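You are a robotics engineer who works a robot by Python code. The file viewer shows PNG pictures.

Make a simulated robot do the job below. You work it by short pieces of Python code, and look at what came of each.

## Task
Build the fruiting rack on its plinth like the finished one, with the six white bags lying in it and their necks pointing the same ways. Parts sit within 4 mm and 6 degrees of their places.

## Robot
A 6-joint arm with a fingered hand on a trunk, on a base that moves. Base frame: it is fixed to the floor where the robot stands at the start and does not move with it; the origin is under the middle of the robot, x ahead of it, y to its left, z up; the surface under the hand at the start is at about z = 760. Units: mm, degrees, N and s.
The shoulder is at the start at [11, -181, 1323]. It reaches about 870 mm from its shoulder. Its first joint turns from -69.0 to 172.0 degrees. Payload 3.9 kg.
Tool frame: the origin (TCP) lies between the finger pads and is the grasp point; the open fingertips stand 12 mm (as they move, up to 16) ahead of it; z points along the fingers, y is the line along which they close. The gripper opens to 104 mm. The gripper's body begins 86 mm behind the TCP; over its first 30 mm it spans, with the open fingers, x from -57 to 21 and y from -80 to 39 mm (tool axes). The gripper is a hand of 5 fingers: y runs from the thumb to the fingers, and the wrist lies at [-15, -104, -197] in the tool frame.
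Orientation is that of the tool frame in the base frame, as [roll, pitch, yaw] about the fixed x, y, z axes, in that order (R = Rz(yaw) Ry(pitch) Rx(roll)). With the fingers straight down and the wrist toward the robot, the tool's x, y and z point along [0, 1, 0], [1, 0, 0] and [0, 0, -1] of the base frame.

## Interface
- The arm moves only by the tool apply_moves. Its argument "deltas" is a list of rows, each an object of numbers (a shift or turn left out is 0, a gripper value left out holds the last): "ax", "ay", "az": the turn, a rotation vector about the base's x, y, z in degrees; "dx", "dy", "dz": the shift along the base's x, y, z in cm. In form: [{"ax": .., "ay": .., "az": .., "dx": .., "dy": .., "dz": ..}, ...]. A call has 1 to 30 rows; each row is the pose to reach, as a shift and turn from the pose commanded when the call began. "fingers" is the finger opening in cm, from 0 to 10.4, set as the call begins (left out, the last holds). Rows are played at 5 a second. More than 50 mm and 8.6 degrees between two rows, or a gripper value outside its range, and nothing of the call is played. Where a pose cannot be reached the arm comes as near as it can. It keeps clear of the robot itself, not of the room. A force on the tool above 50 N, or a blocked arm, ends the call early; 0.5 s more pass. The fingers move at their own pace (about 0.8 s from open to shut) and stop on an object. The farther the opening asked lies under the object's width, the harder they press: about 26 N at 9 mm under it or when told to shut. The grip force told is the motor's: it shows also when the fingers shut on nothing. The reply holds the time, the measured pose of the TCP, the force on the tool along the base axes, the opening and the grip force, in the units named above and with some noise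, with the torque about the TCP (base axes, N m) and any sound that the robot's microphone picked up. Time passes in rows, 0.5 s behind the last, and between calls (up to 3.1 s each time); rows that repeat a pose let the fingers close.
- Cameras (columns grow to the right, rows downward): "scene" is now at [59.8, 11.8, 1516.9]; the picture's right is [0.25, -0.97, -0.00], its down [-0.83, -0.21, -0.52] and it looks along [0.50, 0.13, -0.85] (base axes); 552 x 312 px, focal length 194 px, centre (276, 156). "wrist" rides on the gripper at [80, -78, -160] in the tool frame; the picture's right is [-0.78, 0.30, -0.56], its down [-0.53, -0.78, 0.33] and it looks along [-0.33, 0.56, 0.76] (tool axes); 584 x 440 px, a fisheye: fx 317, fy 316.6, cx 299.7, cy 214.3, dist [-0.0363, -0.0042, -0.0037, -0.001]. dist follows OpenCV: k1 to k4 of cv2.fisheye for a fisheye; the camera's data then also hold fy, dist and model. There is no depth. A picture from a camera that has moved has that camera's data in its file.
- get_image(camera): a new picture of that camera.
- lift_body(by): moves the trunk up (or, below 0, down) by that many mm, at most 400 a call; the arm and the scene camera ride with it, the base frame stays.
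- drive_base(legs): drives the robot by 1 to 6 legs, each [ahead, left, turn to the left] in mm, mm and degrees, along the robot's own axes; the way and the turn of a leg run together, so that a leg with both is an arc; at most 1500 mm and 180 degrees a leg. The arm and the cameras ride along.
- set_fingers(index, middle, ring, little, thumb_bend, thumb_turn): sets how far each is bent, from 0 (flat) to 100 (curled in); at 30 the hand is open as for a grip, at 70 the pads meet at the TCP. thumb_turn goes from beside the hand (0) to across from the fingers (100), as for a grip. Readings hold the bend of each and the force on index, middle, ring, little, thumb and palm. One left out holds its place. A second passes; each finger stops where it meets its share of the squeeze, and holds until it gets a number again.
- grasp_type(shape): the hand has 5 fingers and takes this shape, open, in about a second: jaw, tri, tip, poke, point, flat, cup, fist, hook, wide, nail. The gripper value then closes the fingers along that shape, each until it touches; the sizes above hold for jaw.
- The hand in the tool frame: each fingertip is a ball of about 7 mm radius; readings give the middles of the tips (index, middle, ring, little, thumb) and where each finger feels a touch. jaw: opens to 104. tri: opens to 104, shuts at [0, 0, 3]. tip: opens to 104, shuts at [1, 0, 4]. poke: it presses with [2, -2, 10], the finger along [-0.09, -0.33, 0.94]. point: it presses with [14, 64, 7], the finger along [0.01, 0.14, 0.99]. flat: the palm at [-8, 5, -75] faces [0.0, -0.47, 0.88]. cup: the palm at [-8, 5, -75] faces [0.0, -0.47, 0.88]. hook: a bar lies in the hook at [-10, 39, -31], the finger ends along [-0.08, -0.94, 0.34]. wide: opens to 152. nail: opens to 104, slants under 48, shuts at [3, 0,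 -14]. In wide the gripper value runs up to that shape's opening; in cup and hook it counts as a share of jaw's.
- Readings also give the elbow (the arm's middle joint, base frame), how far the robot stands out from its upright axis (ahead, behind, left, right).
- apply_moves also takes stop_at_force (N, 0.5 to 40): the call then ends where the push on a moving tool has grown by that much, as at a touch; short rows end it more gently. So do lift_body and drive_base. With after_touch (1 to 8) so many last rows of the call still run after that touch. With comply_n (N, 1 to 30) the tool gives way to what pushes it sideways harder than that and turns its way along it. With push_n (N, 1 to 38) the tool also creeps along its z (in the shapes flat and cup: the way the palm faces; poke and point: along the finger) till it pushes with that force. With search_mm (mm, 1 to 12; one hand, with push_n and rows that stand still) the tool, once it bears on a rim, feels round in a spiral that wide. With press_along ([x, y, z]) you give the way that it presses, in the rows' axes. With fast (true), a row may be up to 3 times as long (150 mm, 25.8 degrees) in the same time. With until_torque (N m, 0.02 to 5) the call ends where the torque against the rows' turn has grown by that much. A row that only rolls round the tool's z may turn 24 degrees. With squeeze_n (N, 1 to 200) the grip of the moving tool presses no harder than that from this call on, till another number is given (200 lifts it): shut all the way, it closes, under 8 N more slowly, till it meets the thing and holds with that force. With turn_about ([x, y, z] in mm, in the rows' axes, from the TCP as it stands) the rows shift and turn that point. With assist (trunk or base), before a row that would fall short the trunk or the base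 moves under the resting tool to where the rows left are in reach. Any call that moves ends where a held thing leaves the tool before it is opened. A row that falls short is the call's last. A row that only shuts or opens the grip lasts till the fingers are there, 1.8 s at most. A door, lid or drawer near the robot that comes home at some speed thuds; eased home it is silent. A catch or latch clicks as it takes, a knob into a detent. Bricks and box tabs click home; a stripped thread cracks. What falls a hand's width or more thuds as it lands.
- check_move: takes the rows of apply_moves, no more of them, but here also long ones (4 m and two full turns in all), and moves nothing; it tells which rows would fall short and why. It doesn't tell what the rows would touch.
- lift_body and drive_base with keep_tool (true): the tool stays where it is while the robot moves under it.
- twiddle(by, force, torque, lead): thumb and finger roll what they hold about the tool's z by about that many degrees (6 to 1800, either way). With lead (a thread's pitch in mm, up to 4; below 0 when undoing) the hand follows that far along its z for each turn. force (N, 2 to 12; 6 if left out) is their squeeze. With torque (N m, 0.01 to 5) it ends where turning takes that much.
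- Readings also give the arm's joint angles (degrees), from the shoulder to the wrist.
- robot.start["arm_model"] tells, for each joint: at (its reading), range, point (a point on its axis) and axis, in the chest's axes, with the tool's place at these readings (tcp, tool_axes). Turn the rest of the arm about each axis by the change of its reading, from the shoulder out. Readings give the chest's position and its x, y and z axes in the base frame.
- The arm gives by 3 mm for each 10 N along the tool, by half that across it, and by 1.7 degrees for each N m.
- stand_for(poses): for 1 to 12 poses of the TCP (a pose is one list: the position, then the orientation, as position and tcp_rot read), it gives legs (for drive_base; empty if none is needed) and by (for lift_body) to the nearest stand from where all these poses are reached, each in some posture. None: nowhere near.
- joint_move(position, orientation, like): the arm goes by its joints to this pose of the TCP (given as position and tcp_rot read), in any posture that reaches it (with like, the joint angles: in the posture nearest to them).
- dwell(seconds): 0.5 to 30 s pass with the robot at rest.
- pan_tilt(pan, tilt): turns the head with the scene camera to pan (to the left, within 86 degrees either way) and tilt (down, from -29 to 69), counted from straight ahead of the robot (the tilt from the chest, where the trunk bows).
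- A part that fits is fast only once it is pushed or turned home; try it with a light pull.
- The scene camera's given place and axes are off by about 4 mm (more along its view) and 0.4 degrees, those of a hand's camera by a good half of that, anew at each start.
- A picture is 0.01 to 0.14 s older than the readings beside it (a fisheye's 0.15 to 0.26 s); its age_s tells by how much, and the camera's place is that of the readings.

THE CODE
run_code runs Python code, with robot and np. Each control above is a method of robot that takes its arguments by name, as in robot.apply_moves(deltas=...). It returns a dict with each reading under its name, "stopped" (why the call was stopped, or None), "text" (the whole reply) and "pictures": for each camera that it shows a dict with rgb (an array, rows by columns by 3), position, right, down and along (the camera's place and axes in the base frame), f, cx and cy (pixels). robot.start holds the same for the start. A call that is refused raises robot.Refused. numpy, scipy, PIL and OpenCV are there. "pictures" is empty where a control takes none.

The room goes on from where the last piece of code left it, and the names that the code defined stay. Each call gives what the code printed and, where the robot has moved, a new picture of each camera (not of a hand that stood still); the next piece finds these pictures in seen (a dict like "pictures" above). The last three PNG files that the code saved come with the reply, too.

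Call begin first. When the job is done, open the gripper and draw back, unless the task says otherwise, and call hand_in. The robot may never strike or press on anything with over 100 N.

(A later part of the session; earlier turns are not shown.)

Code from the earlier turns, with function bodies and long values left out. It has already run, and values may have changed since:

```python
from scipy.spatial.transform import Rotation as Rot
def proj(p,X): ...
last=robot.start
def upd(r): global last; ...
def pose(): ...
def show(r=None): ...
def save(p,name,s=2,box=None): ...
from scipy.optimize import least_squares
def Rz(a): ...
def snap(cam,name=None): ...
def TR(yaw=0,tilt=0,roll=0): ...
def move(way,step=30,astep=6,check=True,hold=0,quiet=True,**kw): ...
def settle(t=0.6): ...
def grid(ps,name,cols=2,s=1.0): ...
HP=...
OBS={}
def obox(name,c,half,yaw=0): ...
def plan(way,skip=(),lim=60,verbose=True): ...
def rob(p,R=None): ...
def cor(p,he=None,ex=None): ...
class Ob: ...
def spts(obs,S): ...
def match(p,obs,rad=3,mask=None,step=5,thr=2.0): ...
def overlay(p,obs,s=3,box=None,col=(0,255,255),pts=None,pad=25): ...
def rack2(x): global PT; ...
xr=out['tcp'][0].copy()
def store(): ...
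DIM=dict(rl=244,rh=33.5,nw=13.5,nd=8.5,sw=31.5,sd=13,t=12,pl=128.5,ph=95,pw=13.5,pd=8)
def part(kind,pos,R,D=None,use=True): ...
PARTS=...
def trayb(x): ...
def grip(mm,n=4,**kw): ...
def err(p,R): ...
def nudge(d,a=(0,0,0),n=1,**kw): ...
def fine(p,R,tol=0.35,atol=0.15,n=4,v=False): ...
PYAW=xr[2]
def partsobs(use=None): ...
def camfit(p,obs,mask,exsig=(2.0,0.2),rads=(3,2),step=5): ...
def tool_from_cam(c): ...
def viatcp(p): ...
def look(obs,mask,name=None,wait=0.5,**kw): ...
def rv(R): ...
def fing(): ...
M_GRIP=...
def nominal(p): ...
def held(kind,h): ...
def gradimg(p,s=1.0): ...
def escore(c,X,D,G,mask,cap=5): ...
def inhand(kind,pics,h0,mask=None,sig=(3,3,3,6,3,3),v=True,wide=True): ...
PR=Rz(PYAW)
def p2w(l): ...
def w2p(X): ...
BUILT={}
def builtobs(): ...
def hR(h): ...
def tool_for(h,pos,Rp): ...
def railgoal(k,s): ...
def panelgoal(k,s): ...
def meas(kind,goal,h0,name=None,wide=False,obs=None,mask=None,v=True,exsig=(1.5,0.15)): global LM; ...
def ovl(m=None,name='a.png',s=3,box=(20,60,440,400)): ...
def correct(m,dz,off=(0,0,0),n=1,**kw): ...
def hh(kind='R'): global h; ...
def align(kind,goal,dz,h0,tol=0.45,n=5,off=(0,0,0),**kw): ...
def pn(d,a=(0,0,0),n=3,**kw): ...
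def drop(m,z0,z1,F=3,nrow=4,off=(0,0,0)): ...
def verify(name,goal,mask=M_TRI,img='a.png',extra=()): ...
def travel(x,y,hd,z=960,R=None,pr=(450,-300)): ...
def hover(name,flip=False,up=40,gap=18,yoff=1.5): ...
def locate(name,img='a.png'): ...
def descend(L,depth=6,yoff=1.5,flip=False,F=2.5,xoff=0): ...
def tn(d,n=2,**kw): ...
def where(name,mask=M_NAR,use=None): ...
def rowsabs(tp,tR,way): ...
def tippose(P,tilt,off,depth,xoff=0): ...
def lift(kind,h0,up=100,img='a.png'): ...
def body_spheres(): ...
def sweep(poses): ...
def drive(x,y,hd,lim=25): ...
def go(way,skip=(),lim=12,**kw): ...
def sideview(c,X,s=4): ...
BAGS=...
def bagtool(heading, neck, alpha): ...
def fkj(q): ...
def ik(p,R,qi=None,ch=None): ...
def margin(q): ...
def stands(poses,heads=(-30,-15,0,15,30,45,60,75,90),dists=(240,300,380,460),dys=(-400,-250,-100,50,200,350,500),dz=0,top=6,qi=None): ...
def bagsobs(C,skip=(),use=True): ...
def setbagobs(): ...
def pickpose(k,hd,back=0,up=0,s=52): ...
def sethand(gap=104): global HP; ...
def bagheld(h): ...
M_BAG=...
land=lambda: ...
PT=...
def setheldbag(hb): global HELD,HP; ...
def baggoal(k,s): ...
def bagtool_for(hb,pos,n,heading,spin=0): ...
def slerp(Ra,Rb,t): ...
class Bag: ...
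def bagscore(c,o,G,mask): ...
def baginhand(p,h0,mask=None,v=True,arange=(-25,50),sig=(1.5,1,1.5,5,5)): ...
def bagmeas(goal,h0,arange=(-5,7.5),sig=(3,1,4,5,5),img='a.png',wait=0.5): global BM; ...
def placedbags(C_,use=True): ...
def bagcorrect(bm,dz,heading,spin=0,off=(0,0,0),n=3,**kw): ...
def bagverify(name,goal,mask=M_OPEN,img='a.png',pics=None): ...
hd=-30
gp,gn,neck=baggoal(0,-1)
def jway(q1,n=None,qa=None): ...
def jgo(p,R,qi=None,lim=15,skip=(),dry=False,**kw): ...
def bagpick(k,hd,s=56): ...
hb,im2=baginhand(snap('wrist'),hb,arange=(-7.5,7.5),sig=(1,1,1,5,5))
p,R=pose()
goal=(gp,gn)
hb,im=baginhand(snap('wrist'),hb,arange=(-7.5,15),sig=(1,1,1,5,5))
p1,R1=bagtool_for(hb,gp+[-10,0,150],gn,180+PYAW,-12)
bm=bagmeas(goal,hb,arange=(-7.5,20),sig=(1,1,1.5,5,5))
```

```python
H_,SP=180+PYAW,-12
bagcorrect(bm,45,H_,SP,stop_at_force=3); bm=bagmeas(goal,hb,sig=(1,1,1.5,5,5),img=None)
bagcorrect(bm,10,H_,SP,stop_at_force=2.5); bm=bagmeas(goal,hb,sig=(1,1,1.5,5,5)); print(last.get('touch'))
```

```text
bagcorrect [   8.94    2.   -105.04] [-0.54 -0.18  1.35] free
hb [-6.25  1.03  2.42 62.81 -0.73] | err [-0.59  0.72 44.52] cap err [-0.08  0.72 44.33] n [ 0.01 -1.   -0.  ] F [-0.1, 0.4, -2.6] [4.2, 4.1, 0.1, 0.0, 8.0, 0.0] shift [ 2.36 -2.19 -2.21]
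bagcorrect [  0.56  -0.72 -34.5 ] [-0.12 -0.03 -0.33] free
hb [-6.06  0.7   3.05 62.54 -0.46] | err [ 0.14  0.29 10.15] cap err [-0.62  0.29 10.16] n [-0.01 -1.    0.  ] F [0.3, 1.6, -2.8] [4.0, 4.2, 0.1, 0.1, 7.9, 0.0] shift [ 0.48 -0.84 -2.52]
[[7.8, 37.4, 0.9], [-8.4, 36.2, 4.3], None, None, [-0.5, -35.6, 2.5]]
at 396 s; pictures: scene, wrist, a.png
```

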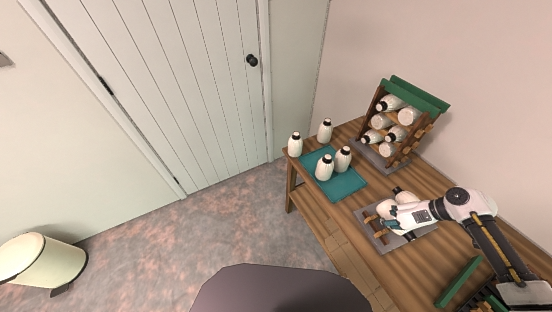

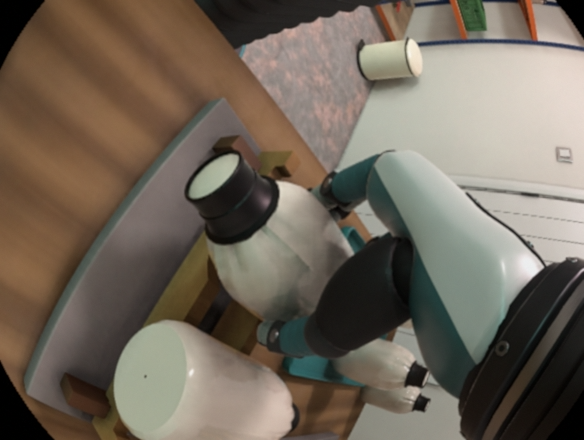

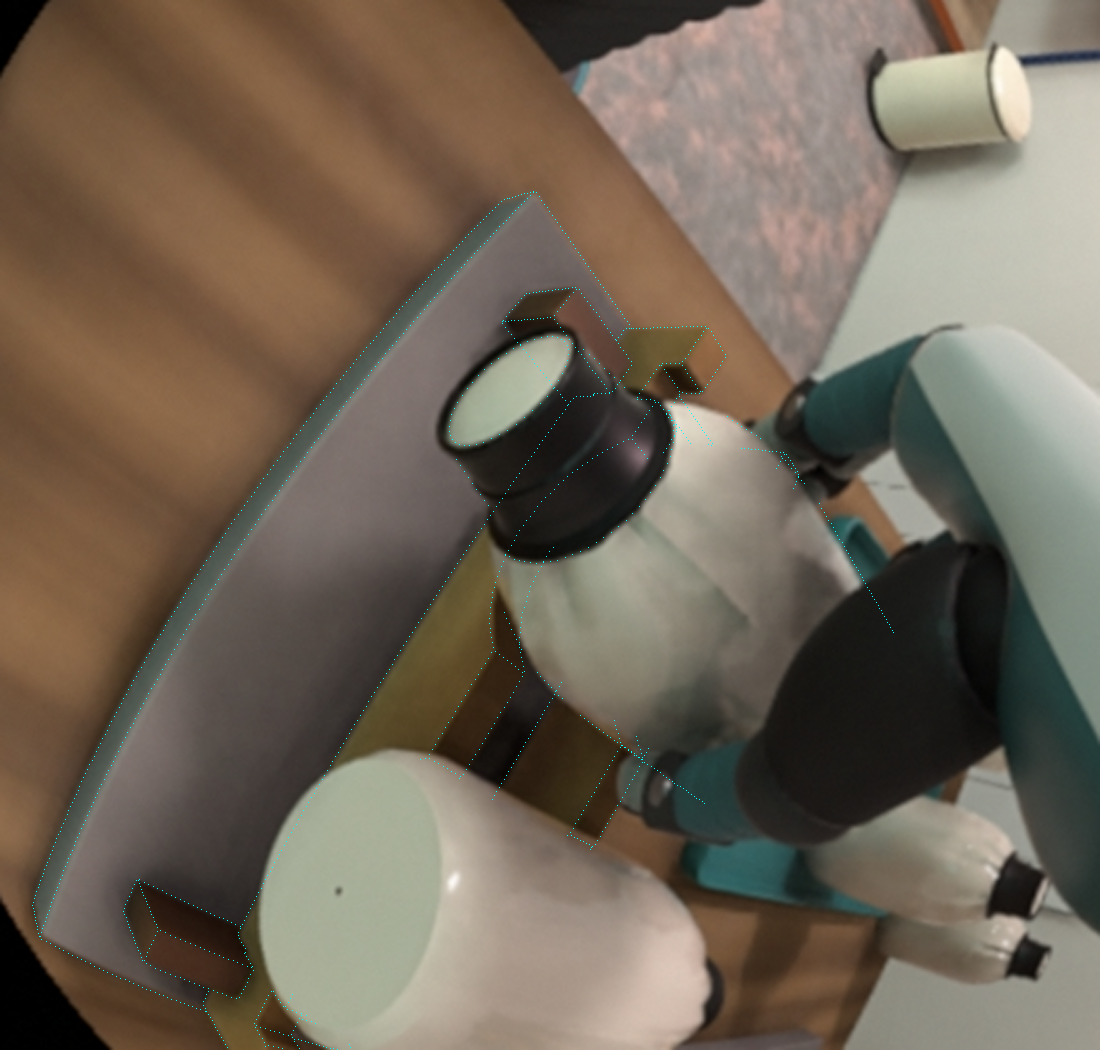

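```python
bagcorrect(bm,-6,H_,SP,n=6,stop_at_force=2.8); bm=bagmeas(goal,hb,sig=(1,1,1.5,5,5),img=None); print(settle(1)['mean force'],last.get('touch'))
assert abs(bm['pos'][2]-goal[0][2])<3.5
r=grip(80,5); print(fing(),r.get('touch'))
_,R=pose(); r=nudge(-R[:,2]*25+[0,0,10],n=4,stop_at_force=3); print(r['stopped'],fing())
pn((0,0,50),n=4)
BUILT['B2']=goal; HELD=np.zeros((0,4)); sethand(80); bagverify('B2',goal,mask=M_BAG)
```

```text
bagcorrect [ -0.08  -0.29 -16.15] [ 0.01 -0.18  0.49] stopped in row 6: the force on
hb [-6.28  0.64  2.72 63.47 -0.54] | err [0.06 0.01 0.6 ] cap err [ 0.54  0.01 -0.58] n [ 0.01 -1.   -0.01] F [0.3, 0.0, -1.7] [4.0, 4.7, 0.1, 0.0, 8.2, 0.1] shift [ 0.29  0.34 -0.65]
[-0.52, 0.01, -1.7] [[7.8, 37.7, 0.7], [-9.8, 36.0, 3.7], None, None, [0.0, -35.9, 2.4]]
{'gap': 79.7, 'ff': 0.0, 'f': [3.9, 0.0, 0.1, 0.0, 0.7, 0.0], 'F': [-2.8, -0.6, -0.2], 'T': [-0.02, 0.01, -0.02], 'tips': [[8.1, 45.3, 6.9], [-9.5, 42.6, 3.7], [-26.1, -4.0, -65.4], [-37.6, -6.5, -69.4], [-0.2, -44.1, 3.1]]} [[10.0, 33.8, -12.9], None, None, None, [-1.0, -36.4, 1.8]]
None {'gap': 79.4, 'ff': 0.1, 'f': [0.0, 0.0, 0.0, 0.1, 0.1, 0.0], 'F': [0.4, 0.4, -0.8], 'T': [-0.01, 0.03, 0.0], 'tips': [[8.4, 46.9, 3.3], [-9.2, 46.9, 3.8], [-25.0, -7.3, -56.1], [-35.4, -8.3, -61.5], [0.1, -47.6, 3.0]]}
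bagverify B2 [-0.4  -0.36 -1.69  0.28  0.21]
at 405 s; pictures: scene, wrist, a.png
```

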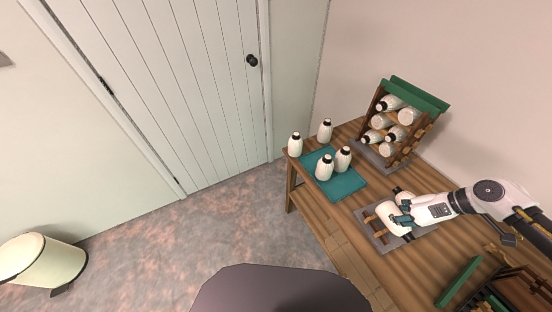

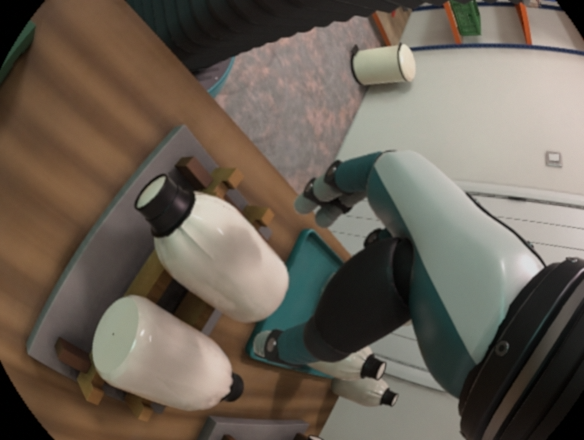

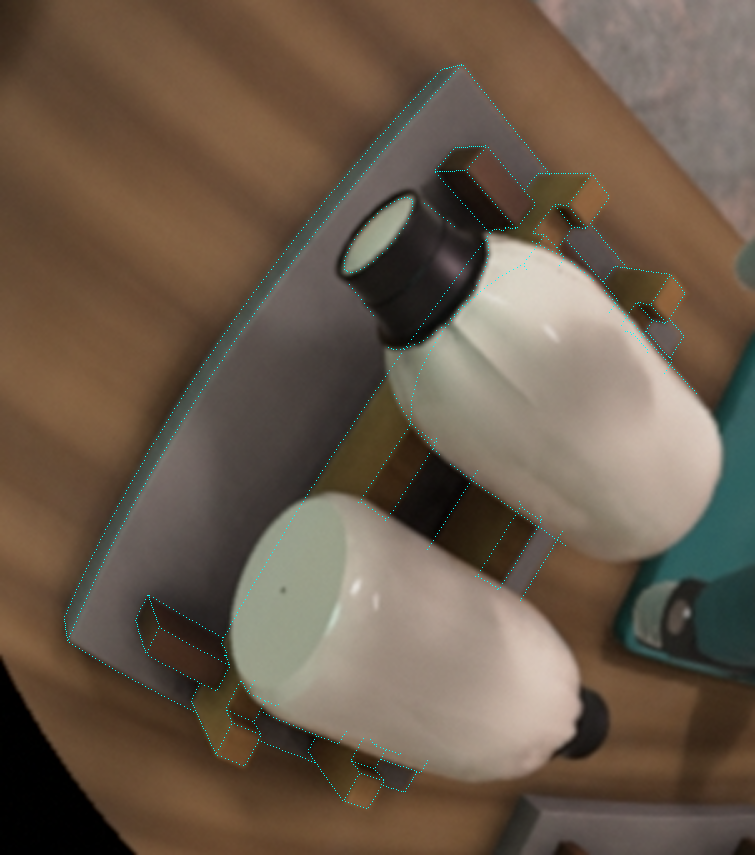

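```python
store(); del OBS['builtB1']; obox('builtB',p2w([0,0,63]),(84,88,37),PYAW)
pn((0,0,60),n=3)
jgo(*rob((480,-330,1020),TR(10)),qi=[15,25,0,110,30,-90,0],step=35,astep=7)
for n in ('P1','P2','P5','P6'):
    P=PARTS[n]; print(n); stands([tippose(P,12,10,8),tippose(P,12,10,-130)],heads=(0,8,20,30),dists=(230,280,340),dys=(100,200,300,400),top=3)
for k in (0,2):
  for s in (-1,1):
    g=panelgoal(k,s); print(k,s); stands([tool_for(np.array([0,0,-8,0,0,0.]),g[0]+[0,0,dz],g[1]) for dz in (0,95)],heads=(0,10,20,30),dists=(240,300,380,460,540),dys=(150,250,350,450),top=3)
```

```text
plan [ 335.  196. 1020.] q [-47. 147.   0. 111. 164.  13. -25.] ikerr 23 {} every row is in reach
P1
  48 (-147, 49, 30) [[0, 46, 72, 33, -30, 19], [-18, 73, 92, 36, -32, 49]]
  46 (-100, 149, 20) [[6, 46, 68, 51, -32, -6], [-7, 67, 89, 53, -35, 20]]
  41 (-86, 49, 20) [[3, 36, 82, 27, -37, 12], [-2, 54, 101, 33, -50, 29]]
P2
  48 (-129, -85, 30) [[0, 46, 72, 33, -30, 19], [-18, 73, 92, 36, -31, 50]]
  46 (-82, 15, 20) [[6, 46, 68, 52, -32, -7], [-7, 68, 89, 53, -35, 20]]
  41 (-68, -85, 20) [[3, 36, 82, 27, -37, 12], [-2, 54, 101, 33, -50, 29]]
P5
  48 (-87, 58, 30) [[2, 45, 70, 34, -30, 17], [-14, 70, 91, 38, -34, 44]]
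  41 (-50, 158, 20) [[11, 44, 63, 53, -33, -12], [1, 62, 85, 53, -41, 12]]
  40 (-37, 58, 20) [[6, 35, 78, 28, -38, 9], [4, 50, 98, 34, -52, 23]]
P6
  49 (-69, -77, 30) [[2, 45, 71, 34, -30, 16], [-14, 71, 91, 38, -34, 44]]
  41 (-32, 23, 20) [[11, 44, 63, 53, -33, -12], [1, 62, 85, 54, -40, 12]]
  40 (-19, -77, 20) [[6, 35, 78, 29, -38, 9], [3, 51, 98, 34, -52, 23]]
0 -1
  49 (-253, 537, 10) [[5, 48, 84, 45, -53, 6], [1, 62, 95, 53, -58, 16]]
  48 (-387, 337, 30) [[7, 43, 81, 27, -58, 28], [7, 55, 93, 35, -67, 35]]
  47 (-401, 437, 30) [[6, 53, 69, 43, -48, 17], [-2, 68, 83, 52, -52, 29]]
0 1
  46 (-159, 439, 20) [[15, 41, 74, 33, -57, 11], [15, 50, 86, 39, -67, 17]]
  44 (-112, 539, 20) [[-1, 57, 75, 53, -45, 10], [-22, 84, 88, 67, -34, 29]]
  44 (-226, 339, 30) [[19, 39, 69, 26, -57, 19], [19, 47, 81, 31, -69, 24]]
2 -1
  47 (-415, 537, 30) [[-3, 86, 69, 81, -49, 11], [1, 95, 69, 89, -56, 10]]
  42 (-253, 537, 10) [[-3, 82, 101, 67, -55, 26], [4, 93, 102, 79, -59, 25]]
  39 (-320, 437, 20) [[-5, 83, 104, 59, -57, 41], [6, 89, 105, 69, -66, 38]]
2 1
  30 (-240, 439, 30) [[24, 63, 75, 49, -71, 16], [40, 62, 74, 45, -85, 11]]
  29 (-307, 339, 30) [[53, 39, 53, 21, -74, 5], [66, 39, 51, 16, -84, 2]]
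  29 (-173, 539, 20) [[26, 62, 74, 54, -72, 5], [43, 61, 73, 49, -86, 2]]
at 411 s; pictures: scene, wrist
```

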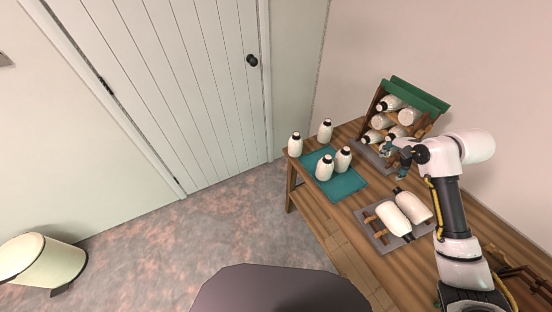

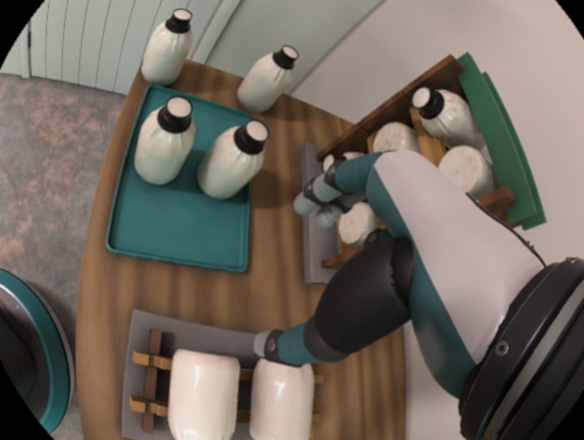

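```python
show()
sethand(18); grip(18,3)
drive(-80,20,15)
def hover2(name,up=35,tilt=12):
    P=PARTS[name]; p,R=tippose(P,tilt,14,-up); p0,_=pose()
    go([([p[0],p[1],max(p0[2]-30,p[2])],R),(p,R)],skip=('table','panels'),lim=10); return locate(name)
L=hover2('P1')
```

```text
t 410.8 pos [333.8, 196.3, 1020.7] rot [-180.0, -0.1, 165.0] F [0.0, 0.7, -0.1] T [-0.01, -0.02, 0.0] gap 79.4 ff 0.0 [0.0, 0.0, 0.0, 0.0, 0.1, 0.1] stop None
   q [14.9, 31.2, 0.0, 115.8, 34.6, -89.3, 4.8] elbow [197.3, -146.5, 1057.9] base [-166.1, -101.0, 65.2] trunk [-425.0, 32.0]
drive clearance [8, 126]
base [-80.5  20.2  14.6]
plan [ 546. -250.  894.] q [ 11.  27.   0.  88.  21. -50.   7.] ikerr 0 {} every row is in reach
locate P1 [-0.23  0.57  0.08 -0.34] tool [ 545.04 -249.68  894.79] read [ 546.  -249.1  894.8]
at 421 s; pictures: scene, wrist, a.png
```

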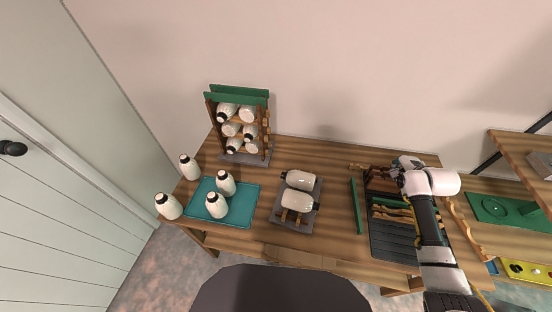

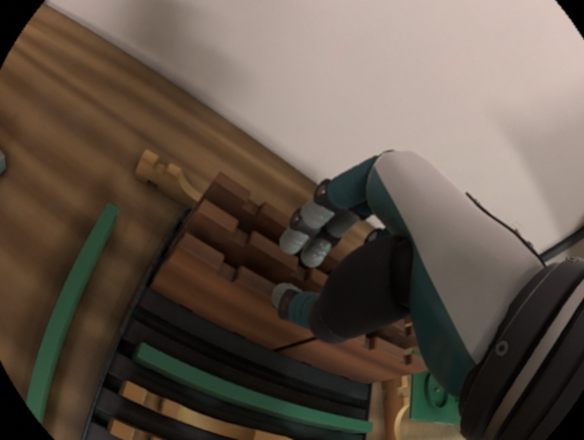

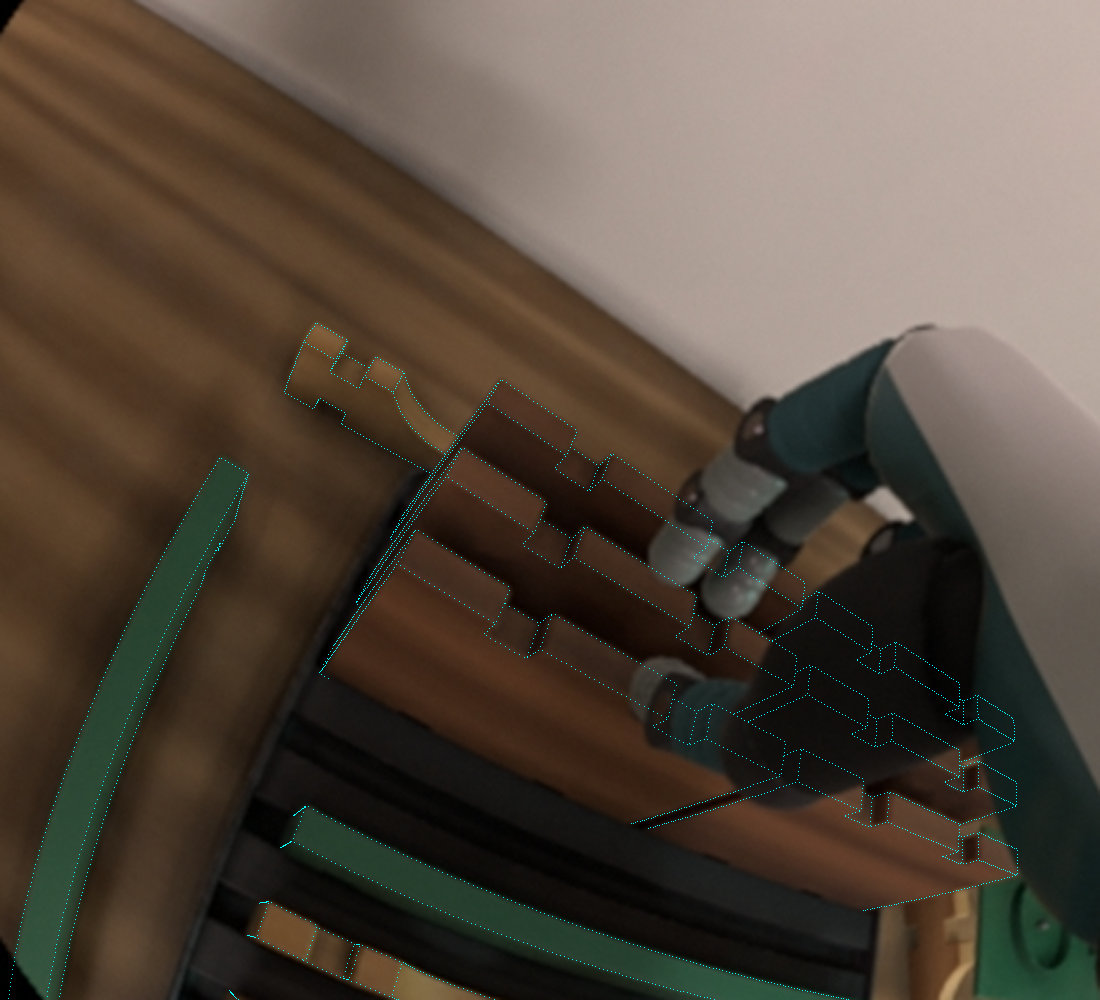

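```python
def take(L,tilt=12,deep=9,offs=(13.5,13,10,9.5,9.5),sq=4,kind=None):
    P=L['P']; kind=kind or L['name'][0]
    way=[tippose(P,tilt,14,-20),tippose(P,tilt,14,-9)]+[tippose(P,tilt,o,d) for o,d in zip(offs,(-1,3,4,7,deep))]
    r=upd(robot.apply_moves(deltas=rowsabs(L['tp'],L['tR'],way),stop_at_force=3)); print('take:',(r['stopped'] or 'free')[:20],r['position'],way[-1][0],r['force'],r['finger forces'],r.get('touch'))
    assert abs(r['position'][2]-way[-1][0][2])<4.5
    tn((0,3.5,0),n=3,fingers=0.0,squeeze_n=sq); r=grip(0,4); print(fing(),r.get('touch'))
    settle(); p=snap('wrist'); h,cs=inhand(kind,[p],[0,0,-8,-6,0,0])
    save(overlay(cs[0],[held(kind,h)],3.5),'a.png',1); return h
h=take(L)
```

```text
take: free [540.6, -250.8, 850.4] [ 540.84 -250.46  850.5 ] [0.4, 0.6, 0.1] [0.0, 0.1, 0.0, 0.1, 0.0, 0.1] None
free [543.6, -251.1, 851.0] [0.1, 0.7, 0.1] [1.3, 1.7, 0.0, 0.0, 3.2, 0.0] [[8.5, 4.7, 3.1], [-9.6, 4.3, 2.7], None, None, [0.6, -7.9, 3.1]]
{'gap': 9.9, 'ff': 4.2, 'f': [1.5, 1.7, 0.1, 0.0, 3.3, 0.0], 'F': [0.0, 0.1, 0.4], 'T': [-0.02, 0.02, 0.04], 'tips': [[7.8, 10.0, 4.4], [-8.2, 10.4, 3.7], [-24.4, -6.1, -62.3], [-36.6, -6.7, -67.0], [-0.4, -14.4, 3.3]]} [[7.8, 3.3, 2.8], [-8.1, 4.3, 3.4], None, None, [0.8, -8.3, 2.4]]
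inhand 863 [  0.86  -1.47 -10.67   5.72  -0.18  -0.11]
inhand 860 [  2.45  -2.27 -12.68   5.54  -1.25   0.22]
inhand 860 [  2.42  -2.23 -12.59   5.55  -1.23   0.21]
at 426 s; pictures: scene, wrist, a.png
```

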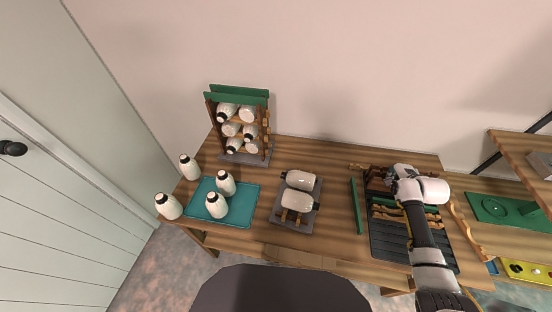

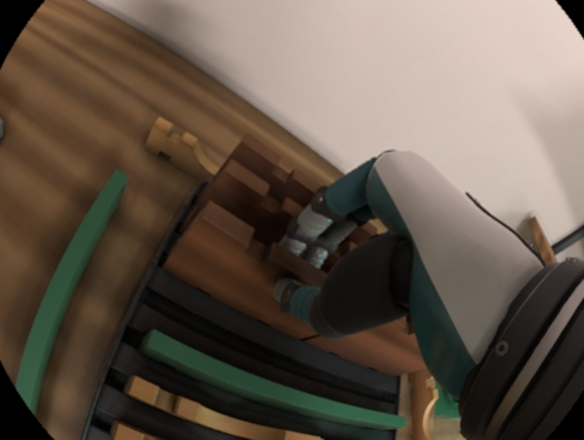

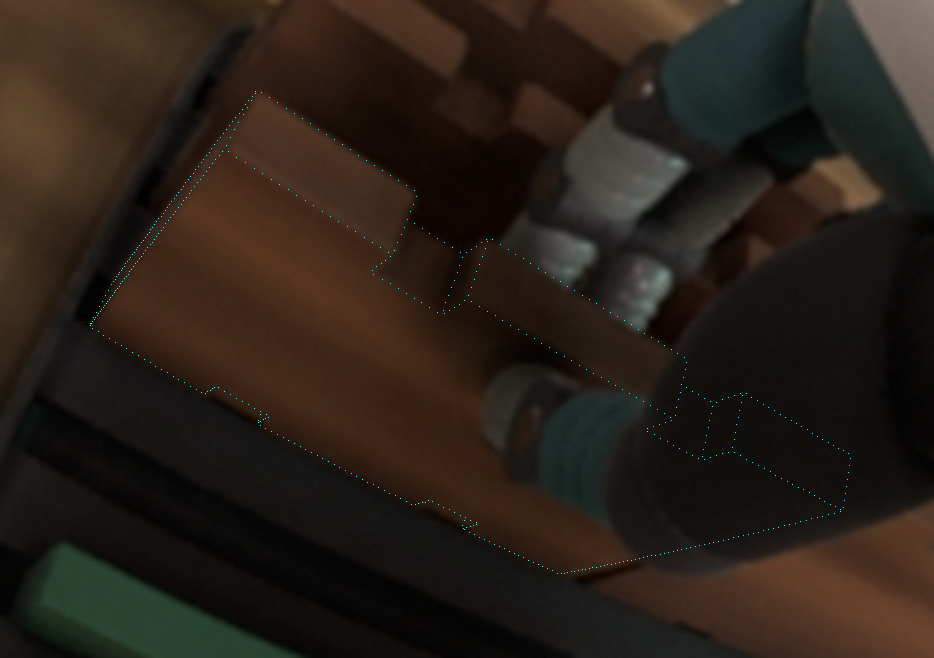

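```python
def lift2(L,h0,tilt=12,up=130,img='a.png'):
    kind=L['name'][0]; yaw=L['P'][3]-90; p0,R0=pose(); v=Rz(yaw)[:,0]
    way=[(p0+[0,0,dz]-v*bk,Rot.from_rotvec(np.radians(tilt*f)*Rz(yaw)[:,1]).as_matrix()@R0) for dz,bk,f in ((4,0,0),(8,0,0.1),(13,0.5,0.3),(19,1.5,0.6),(27,4,0.9),(40,7,1))]
    r=upd(robot.apply_moves(deltas=rowsabs(p0,R0,way),stop_at_force=6)); print('lift',r['stopped'],r['force']); assert not r['stopped']
    nudge(np.array([0,0,up-40])-v*8,n=5); settle(); p=snap('wrist'); h,cs=inhand(kind,[p],np.r_[h0[:3],2,0,0]); print(fing())
    if img: save(overlay(cs[0],[held(kind,h)],3),img,1)
    del PARTS[L['name']]; sethand(12); setheldpart(kind,h); return h
def setheldpart(kind,h):
    global HELD,HP
    R=hR(h); pts=[(u,0,w,8) for u in (-58,0,58) for w in (-10,-88)] if kind=='P' else [(u,0,w,8) for u in (-116,-60,0,60,116) for w in (-6,-28)]
    HELD=np.array([np.r_[h[:3]+R@p[:3],p[3]] for p in pts]); HP=np.vstack([HP[:19],HELD])
h=lift2(L,h)
```

```text
lift None [0.1, 0.4, -1.2]
inhand 745 [  0.84  -4.54 -14.2    4.76  -1.41   1.84]
inhand 741 [  0.87  -4.58 -14.34   4.74  -1.42   1.84]
inhand 738 [  2.31  -3.18 -11.35   5.58  -2.68   2.69]
{'gap': 8.7, 'ff': 3.7, 'f': [1.4, 1.8, 0.0, 0.0, 3.0, 0.0], 'F': [-0.3, 0.5, -1.4], 'T': [0.01, -0.02, 0.01], 'tips': [[9.7, 9.5, 4.1], [-8.2, 10.4, 3.7], [-24.4, -6.1, -62.3], [-36.6, -6.9, -68.3], [-0.4, -14.4, 3.3]]}
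at 431 s; pictures: scene, wrist, a.png
```

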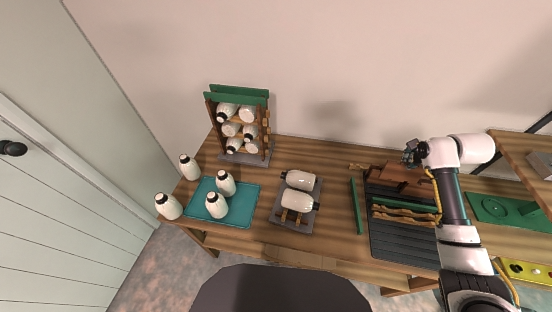

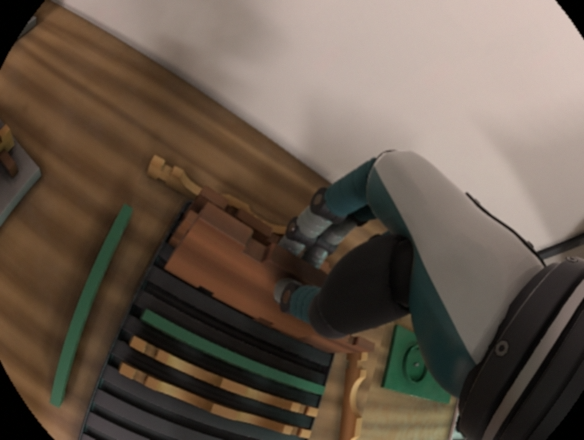

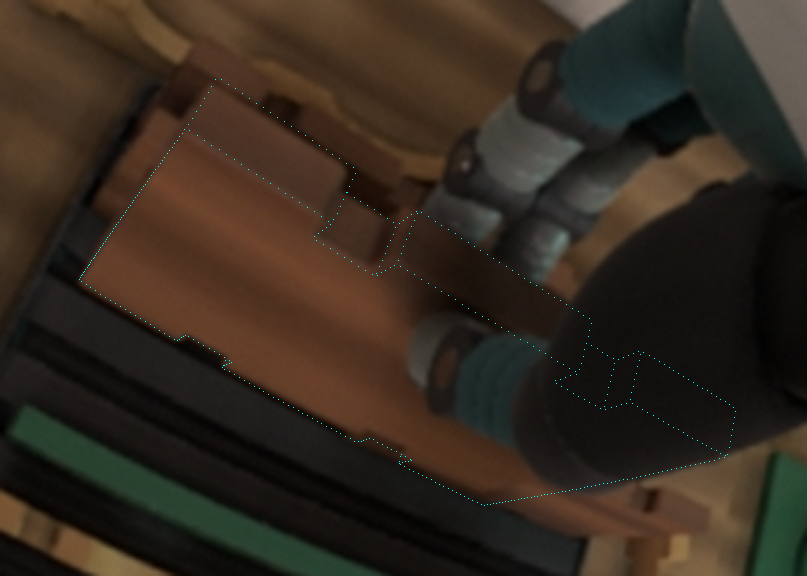

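```python
def inhand2(kind,pics,h0,prior,psig,mask=None,v=True,rads=(3,2,2)):
    mask=M_GRIP if mask is None else mask; x=np.array(h0,float); cs=[cor(nominal(p)) for p in pics]
    for rad in rads:
        ob=[held(kind,x)]; M=[match(c,ob,rad,mask,2.5) for c in cs]
        def res(x):
            ob=[held(kind,x)]; R=[]
            for c,(S,q,n,w) in zip(cs,M):
                r=((proj(c,spts(ob,S)[0])-q)*n).sum(1); R.append(w*np.sign(r)*np.sqrt(np.log1p((r/(0.25*rad))**2))*0.25*rad/np.sqrt(len(cs)))
            return np.r_[np.concatenate(R),(x-prior)/np.array(psig)*0.7]
        x=least_squares(res,x,method='lm',max_nfev=60,diff_step=None,x_scale=1.0).x
    if v: print('inhand2',x)
    return x,cs
pics=[seen['wrist']]
go(rob((480,-300,1010),TR(-10))); settle(); pics.append(snap('wrist'))
drive(-150,400,20); pics.append(snap('wrist'))
goal=panelgoal(0,1)
go(tool_for(np.array([1,-1,-9.3,5,0,1.5]),goal[0]+[0,0,90],goal[1]),lim=5); settle(); pics.append(snap('wrist'))
HPR=np.array([0.5,-1,-9.3,5,0,0.]); PSIG=[2,0.7,0.6,5,3,3]
for pp in pics:
    h,_=inhand('P',[pp],HPR,v=False); h2,cs=inhand2('P',[pp],h,HPR,PSIG); print('   free',h)
h,cs=inhand2('P',pics[1:],h2,HPR,PSIG); grid([overlay(c,[held('P',h)],3) for c in cs],'a.png',2)
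```

```text
plan [ 460. -149. 1010.] q [ 16.  13.   0. 116.   7. -95.  13.] ikerr 0 {'panels': (57, 24)} every row is in reach
drive clearance [47, 47]
base [-147.6  400.2   19.8]
plan [492.  88. 983.] q [  9.  48.   0.  95.  33. -63.  23.] ikerr 0 {'model': (49, 5), 'builtB': (20, 24)} every row is in reach
inhand2 [ 0.97 -0.93 -8.59  5.51 -1.68  0.14]
   free [ 0.7   0.13 -6.61  5.91 -1.72  0.31]
inhand2 [ 0.84 -1.27 -9.23  4.7  -1.76  0.2 ]
   free [ 0.78 -1.14 -8.91  4.72 -1.8   0.24]
inhand2 [ 1.12 -1.49 -8.75  2.89 -1.55 -0.43]
   free [ 1.07 -1.3  -8.25  2.93 -1.56 -0.37]
inhand2 [ 0.82 -1.09 -8.63  5.58  0.93 -0.7 ]
   free [ 0.72 -0.77 -7.91  5.69  0.95 -0.63]
inhand2 [ 0.86 -1.25 -8.76  5.28  0.8  -0.79]
at 439 s; pictures: scene, wrist, a.png
```

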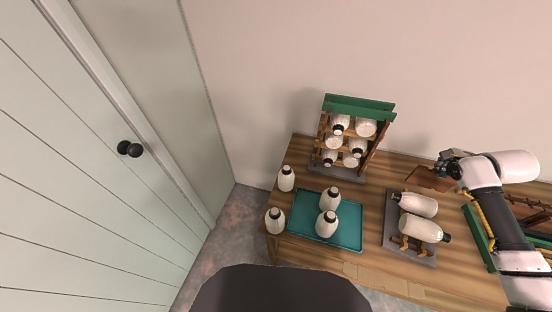

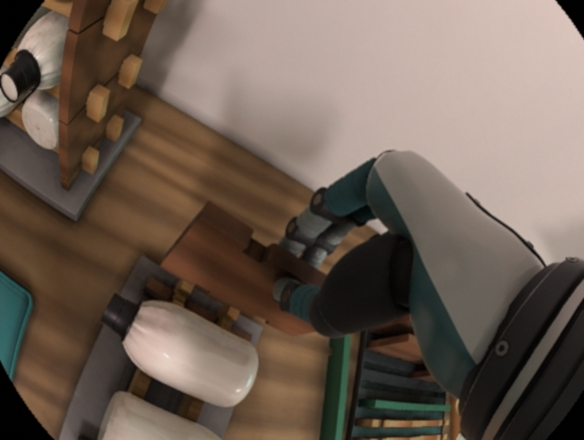

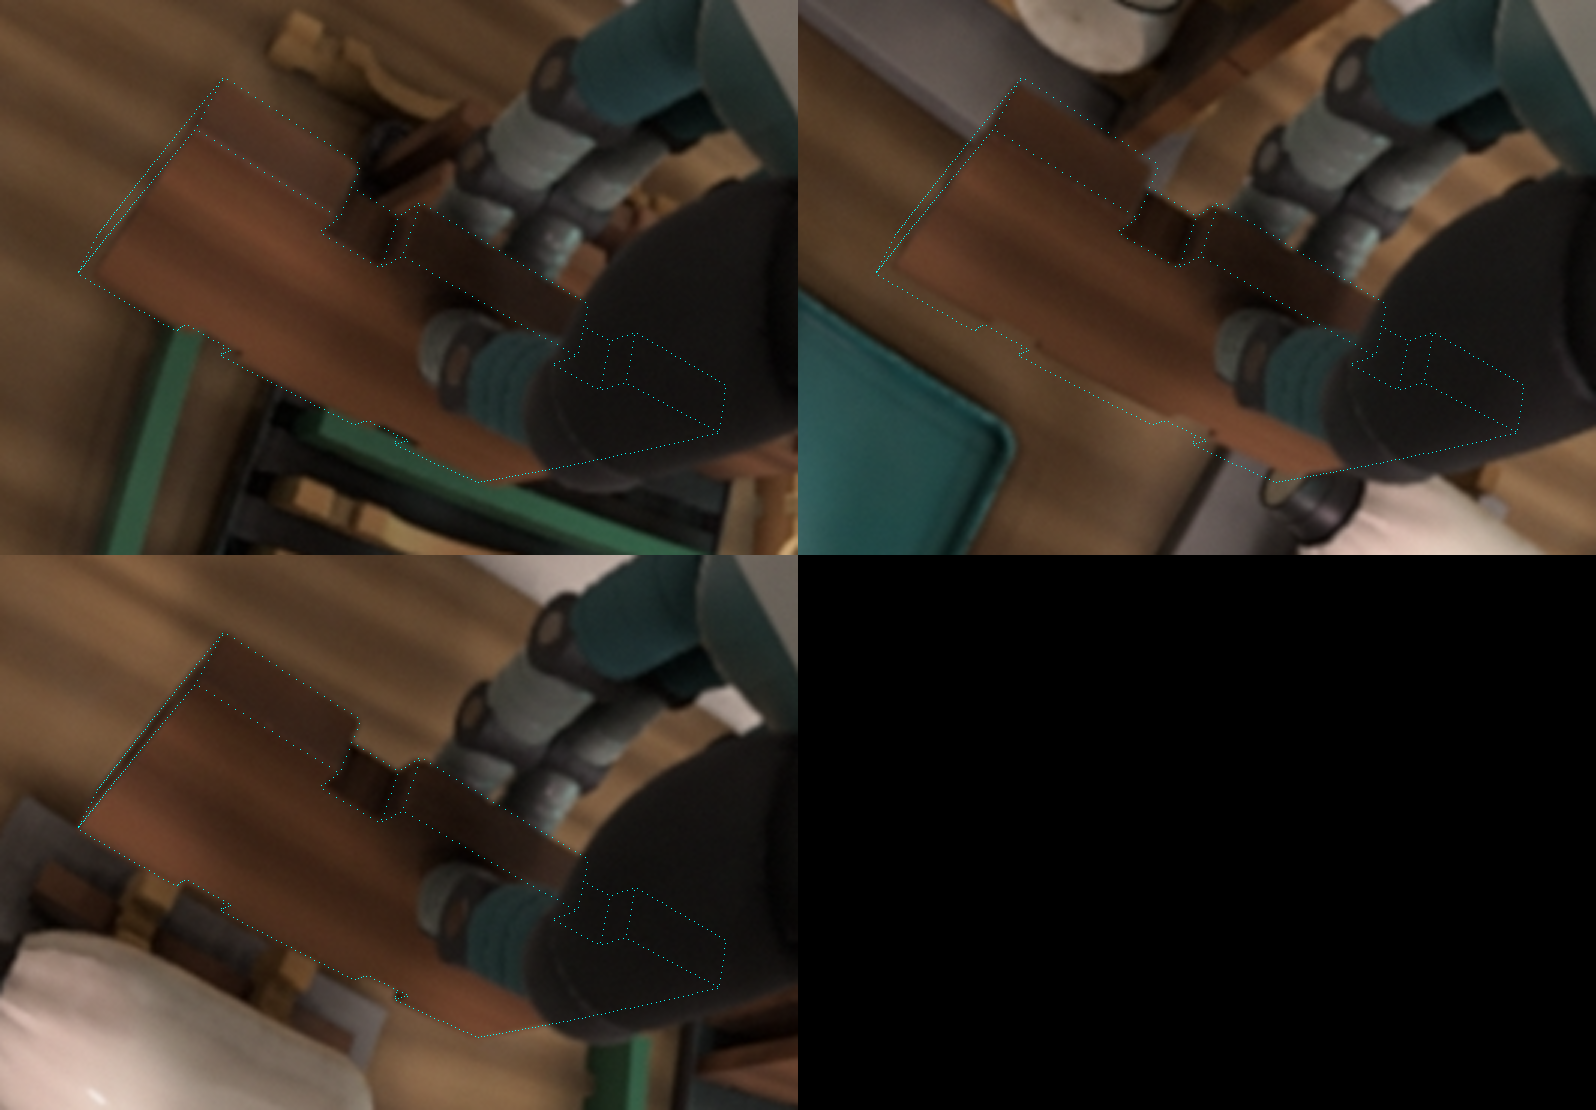

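```python
def bagblocks():
    out_=[]
    for n,v in BUILT.items():
        if n[0]=='B':
            th=np.linspace(0,2*np.pi,16,endpoint=False); Rb=np.array([np.cross(v[1],[0,0,1]),v[1],[0,0,1]]).T
            out_+=[Ob(np.c_[np.cos(th),np.sin(th)]*38,100,v[0],Rb,use=False),Ob(np.c_[np.cos(th),np.sin(th)]*22,40,v[0]+v[1]*70,Rb,use=False)]
    return out_
def meas(kind,goal,h0,name=None,wide=False,obs=None,mask=None,v=True,exsig=(1.2,0.12)):
    global LM
    mask=M_GRIP if mask is None else mask
    settle(0.5); p=snap('wrist',name)
    if wide: h0,_=inhand(kind,[p],h0,mask=mask,v=False)
    h,_=inhand2(kind,[p],h0,HPR,PSIG,mask=mask,v=False,rads=(4,3,2,2))
    tp,tR=tool_from_cam(cor(viatcp(p)))
    ob=(obs or builtobs())+bagblocks(); c=camfit(viatcp(p),ob+[part(kind,tp+tR@h[:3],tR@hR(h),use=False)],mask,exsig=exsig,rads=(4,3,2),step=4)
    tp,tR=tool_from_cam(c); pp,pR=tp+tR@h[:3],tR@hR(h)
    H=DIM['ph'] if kind[0]=='P' else DIM['rh']; gp,gR=goal; e=28 if kind[0]=='P' else 100
    E=np.array([((pp+pR@[s*e,0,-H+4])-(gp+gR@[s*e,0,-H+4]))@PR for s in (1,-1)])
    if v: print('h',h,'| err ends',E[0],E[1],'rot',rv(pR@gR.T)@PR,'F',last['force'],'cam shift',tp-p['tcp'])
    LM=dict(p=p,c=c,h=h,tp=tp,tR=tR,pp=pp,pR=pR,E=E,kind=kind,ob=ob,goal=goal)
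    return LM
HPR=np.array([0.8,-1.2,-8.7,5,0,0.])
m=meas('P',goal,h,wide=True); correct(m,50,n=4,stop_at_force=3); m=meas('P',goal,m['h'],wide=True); correct(m,23,n=3,stop_at_force=3)
m=align('P',goal,22,m['h'],tol=0.7,n=2,wide=True); ovl(box=(20,100,440,440))
```

```text
h [ 0.8  -1.   -8.37  5.61  0.95 -0.69] | err ends [-2.23  1.54 87.39] [-0.21  1.58 86.75] rot [0.64 0.7  2.08] F [-0.6, -1.5, -0.5] cam shift [-0.51 -0.07 -0.31]
h [ 0.64 -1.21 -8.33  5.55  0.87  0.53] | err ends [ 0.07  1.03 50.42] [-0.97  1.04 50.25] rot [ 0.17  0.09 -1.07] F [-0.2, -0.3, 0.0] cam shift [ 0.02 -0.35 -0.65]
h [ 1.12 -1.87 -8.27  3.04 -1.13  0.92] | err ends [ 3.07 -3.64 22.38] [ 2.51 -3.6  24.43] rot [-2.11 -2.51 -0.53] F [0.2, 0.1, -0.8] cam shift [-0.09 -0.49  0.1 ]
h [ 1.57 -1.93 -8.16  2.61 -1.67  0.96] | err ends [ 2.13 -0.75 21.89] [ 1.81 -0.75 22.41] rot [-0.53 -0.63 -0.32] F [-0.5, -0.7, -0.3] cam shift [ 0.55  0.68 -0.24]
h [ 0.82 -1.35 -8.62  3.95 -1.42 -1.74] | err ends [-3.46  0.14 22.67] [-0.83  0.2  22.42] rot [0.22 1.49 2.69] F [-1.0, -0.3, -1.5] cam shift [-1.22  0.69 -0.78]
at 447 s; pictures: scene, wrist, a.png
```

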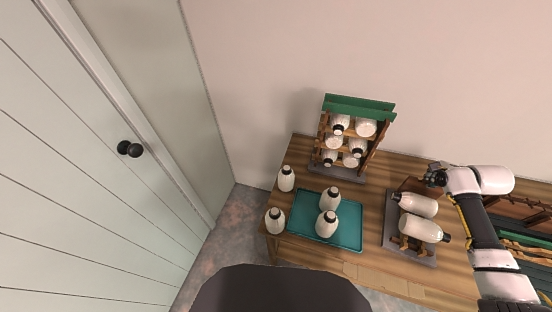

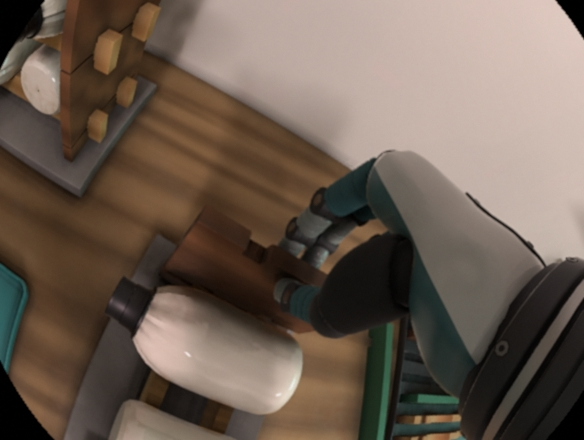

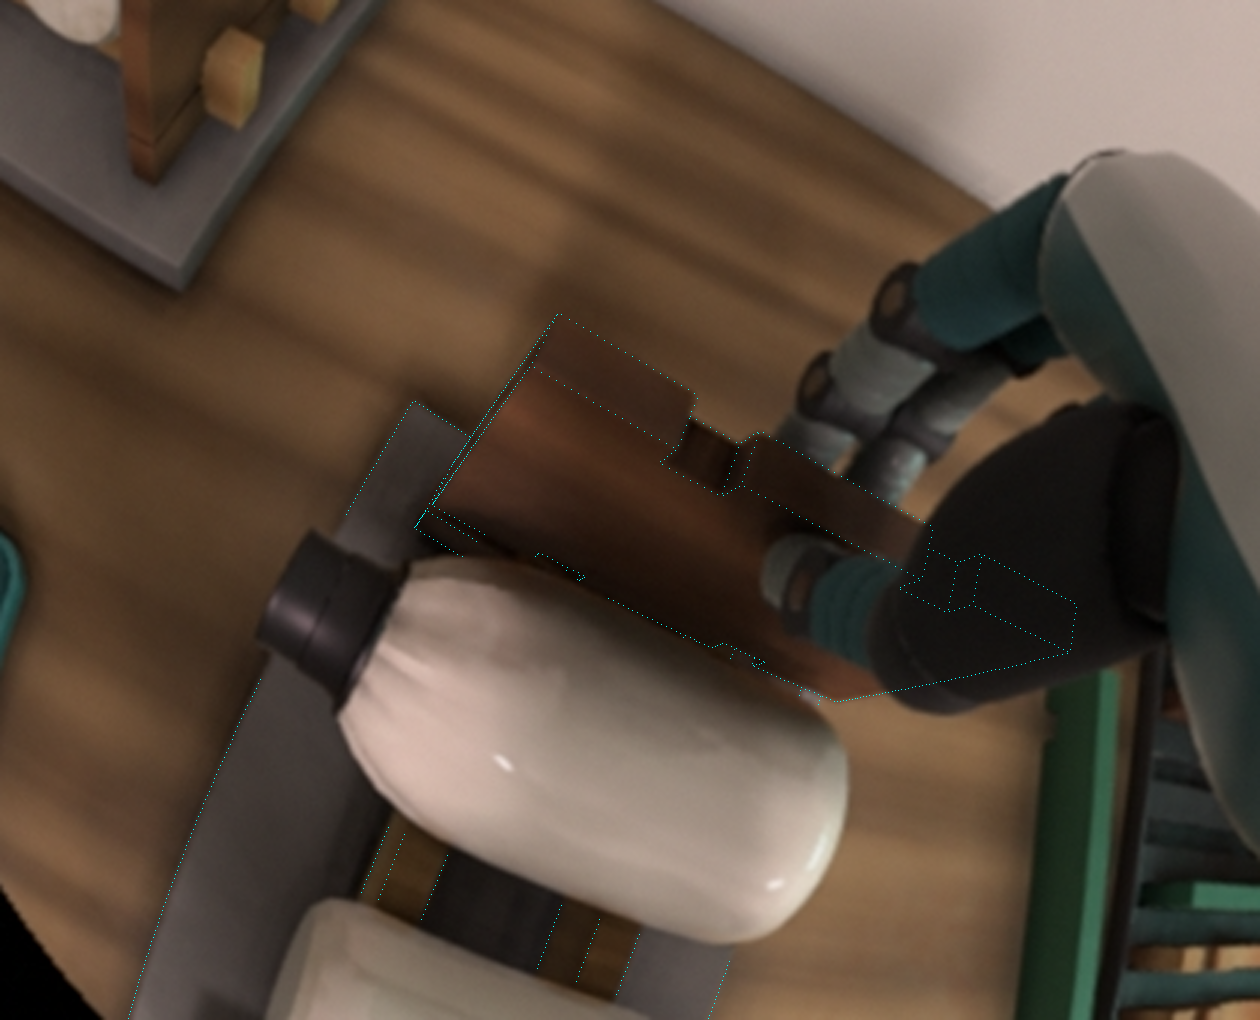

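```python
def whitemask(p,mask):
    im=p['rgb'].astype(int); c=cor(viatcp(p)); m=np.zeros((440,584),np.uint8); th=np.linspace(0,2*np.pi,24,endpoint=False)
    return m|mask
def model_obs():
    global PT
    o=rack2(xr)[3:]; PT=17; return o
def inhand3(kind,p,h0,occ,tp,tR,mask,rads=(4,3,2,2)):
    # occluders are given in the world frame
    x=np.array(h0,float); c=cor(nominal(p)); oc=[Ob(o.prof,o.t,(o.pos-tp)@tR,tR.T@o.R,False) for o in occ]
    for rad in rads:
        S,q,n,w=match(c,[held(kind,x)]+oc,rad,mask,2.5)
        def res(x):
            r=((proj(c,spts([held(kind,x)],S)[0])-q)*n).sum(1)
            return np.r_[w*np.sign(r)*np.sqrt(np.log1p((r/(0.25*rad))**2))*0.25*rad,(x-HPR)/np.array(PSIG)*0.7]
        x=least_squares(res,x,method='lm',max_nfev=60).x
    return x
def bagblocks(r=38):
    out_=[]
    for n,v in BUILT.items():
        if n[0]=='B':
            th=np.linspace(0,2*np.pi,16,endpoint=False); Rb=np.array([np.cross(v[1],[0,0,1]),v[1],[0,0,1]]).T
            out_+=[Ob(np.c_[np.cos(th),np.sin(th)]*r,100,v[0],Rb,use=False),Ob(np.c_[np.cos(th),np.sin(th)]*22,40,v[0]+v[1]*70,Rb,use=False)]
    return out_
def meas(kind,goal,h0,name=None,wide=False,obs=None,mask=None,v=True,exsig=(1.2,0.12),pic=None):
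    global LM
    mask=M_GRIP if mask is None else mask
    if pic is None: settle(0.5); p=snap('wrist',name)
    else: p=pic
    tp,tR=tool_from_cam(cor(viatcp(p)))
    if wide: h0,_=inhand(kind,[p],h0,mask=mask,v=False)
    h=inhand3(kind,p,h0,bagblocks(41),tp,tR,mask,rads=(6,4,3,2,2))
    ob=(obs or builtobs())+bagblocks(); c=camfit(viatcp(p),ob+model_obs()+[part(kind,tp+tR@h[:3],tR@hR(h),use=False)],mask,exsig=exsig,rads=(4,3,2),step=5)
    tp,tR=tool_from_cam(c); pp,pR=tp+tR@h[:3],tR@hR(h)
    H=DIM['ph'] if kind[0]=='P' else DIM['rh']; gp,gR=goal; e=28 if kind[0]=='P' else 100
    E=np.array([((pp+pR@[s*e,0,-H+4])-(gp+gR@[s*e,0,-H+4]))@PR for s in (1,-1)])
    if v: print('h',h,'| err ends',E[0],E[1],'rot',rv(pR@gR.T)@PR,'F',last['force'],'cam shift',tp-p['tcp'])
    LM=dict(p=p,c=c,h=h,tp=tp,tR=tR,pp=pp,pR=pR,E=E,kind=kind,ob=ob,goal=goal)
    return LM
m=meas('P',goal,m['h'],pic=m['p'])
for i in range(3): m=meas('P',goal,m['h'])
print(fing()); ovl(s=6,box=(140,180,350,350))
```

```text
h [ 0.83 -1.38 -8.66  3.87 -1.45 -1.71] | err ends [-3.39  0.04 22.25] [-0.78  0.1  22.04] rot [0.18 1.44 2.67] F [-1.0, -0.3, -1.5] cam shift [-1.2   0.65 -1.22]
h [ 0.79 -1.37 -8.53  3.86 -1.43 -1.64] | err ends [-3.25 -0.08 22.18] [-0.7  -0.02 21.97] rot [0.18 1.42 2.61] F [0.6, 0.2, -1.0] cam shift [-1.25  0.55 -1.16]
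h [ 0.81 -1.34 -8.57  3.9  -1.45 -1.68] | err ends [-3.29 -0.05 22.23] [-0.71  0.01 22.03] rot [0.17 1.46 2.64] F [0.2, -0.3, -2.1] cam shift [-1.24  0.59 -1.14]
h [ 0.8  -1.34 -8.51  3.89 -1.41 -1.68] | err ends [-3.31  0.02 22.15] [-0.73  0.08 21.92] rot [0.21 1.45 2.64] F [0.4, 0.0, -0.8] cam shift [-1.26  0.6  -1.17]
{'gap': 8.7, 'ff': 3.9, 'f': [2.0, 1.5, 0.0, 0.1, 3.5, 0.1], 'F': [0.4, 0.0, -0.8], 'T': [0.0, 0.0, 0.02], 'tips': [[8.1, 9.6, 3.7], [-9.8, 9.8, 3.8], [-24.4, -6.1, -62.3], [-36.6, -6.9, -68.3], [0.1, -14.1, 2.8]]}
at 448 s; pictures: scene, wrist, a.png
```

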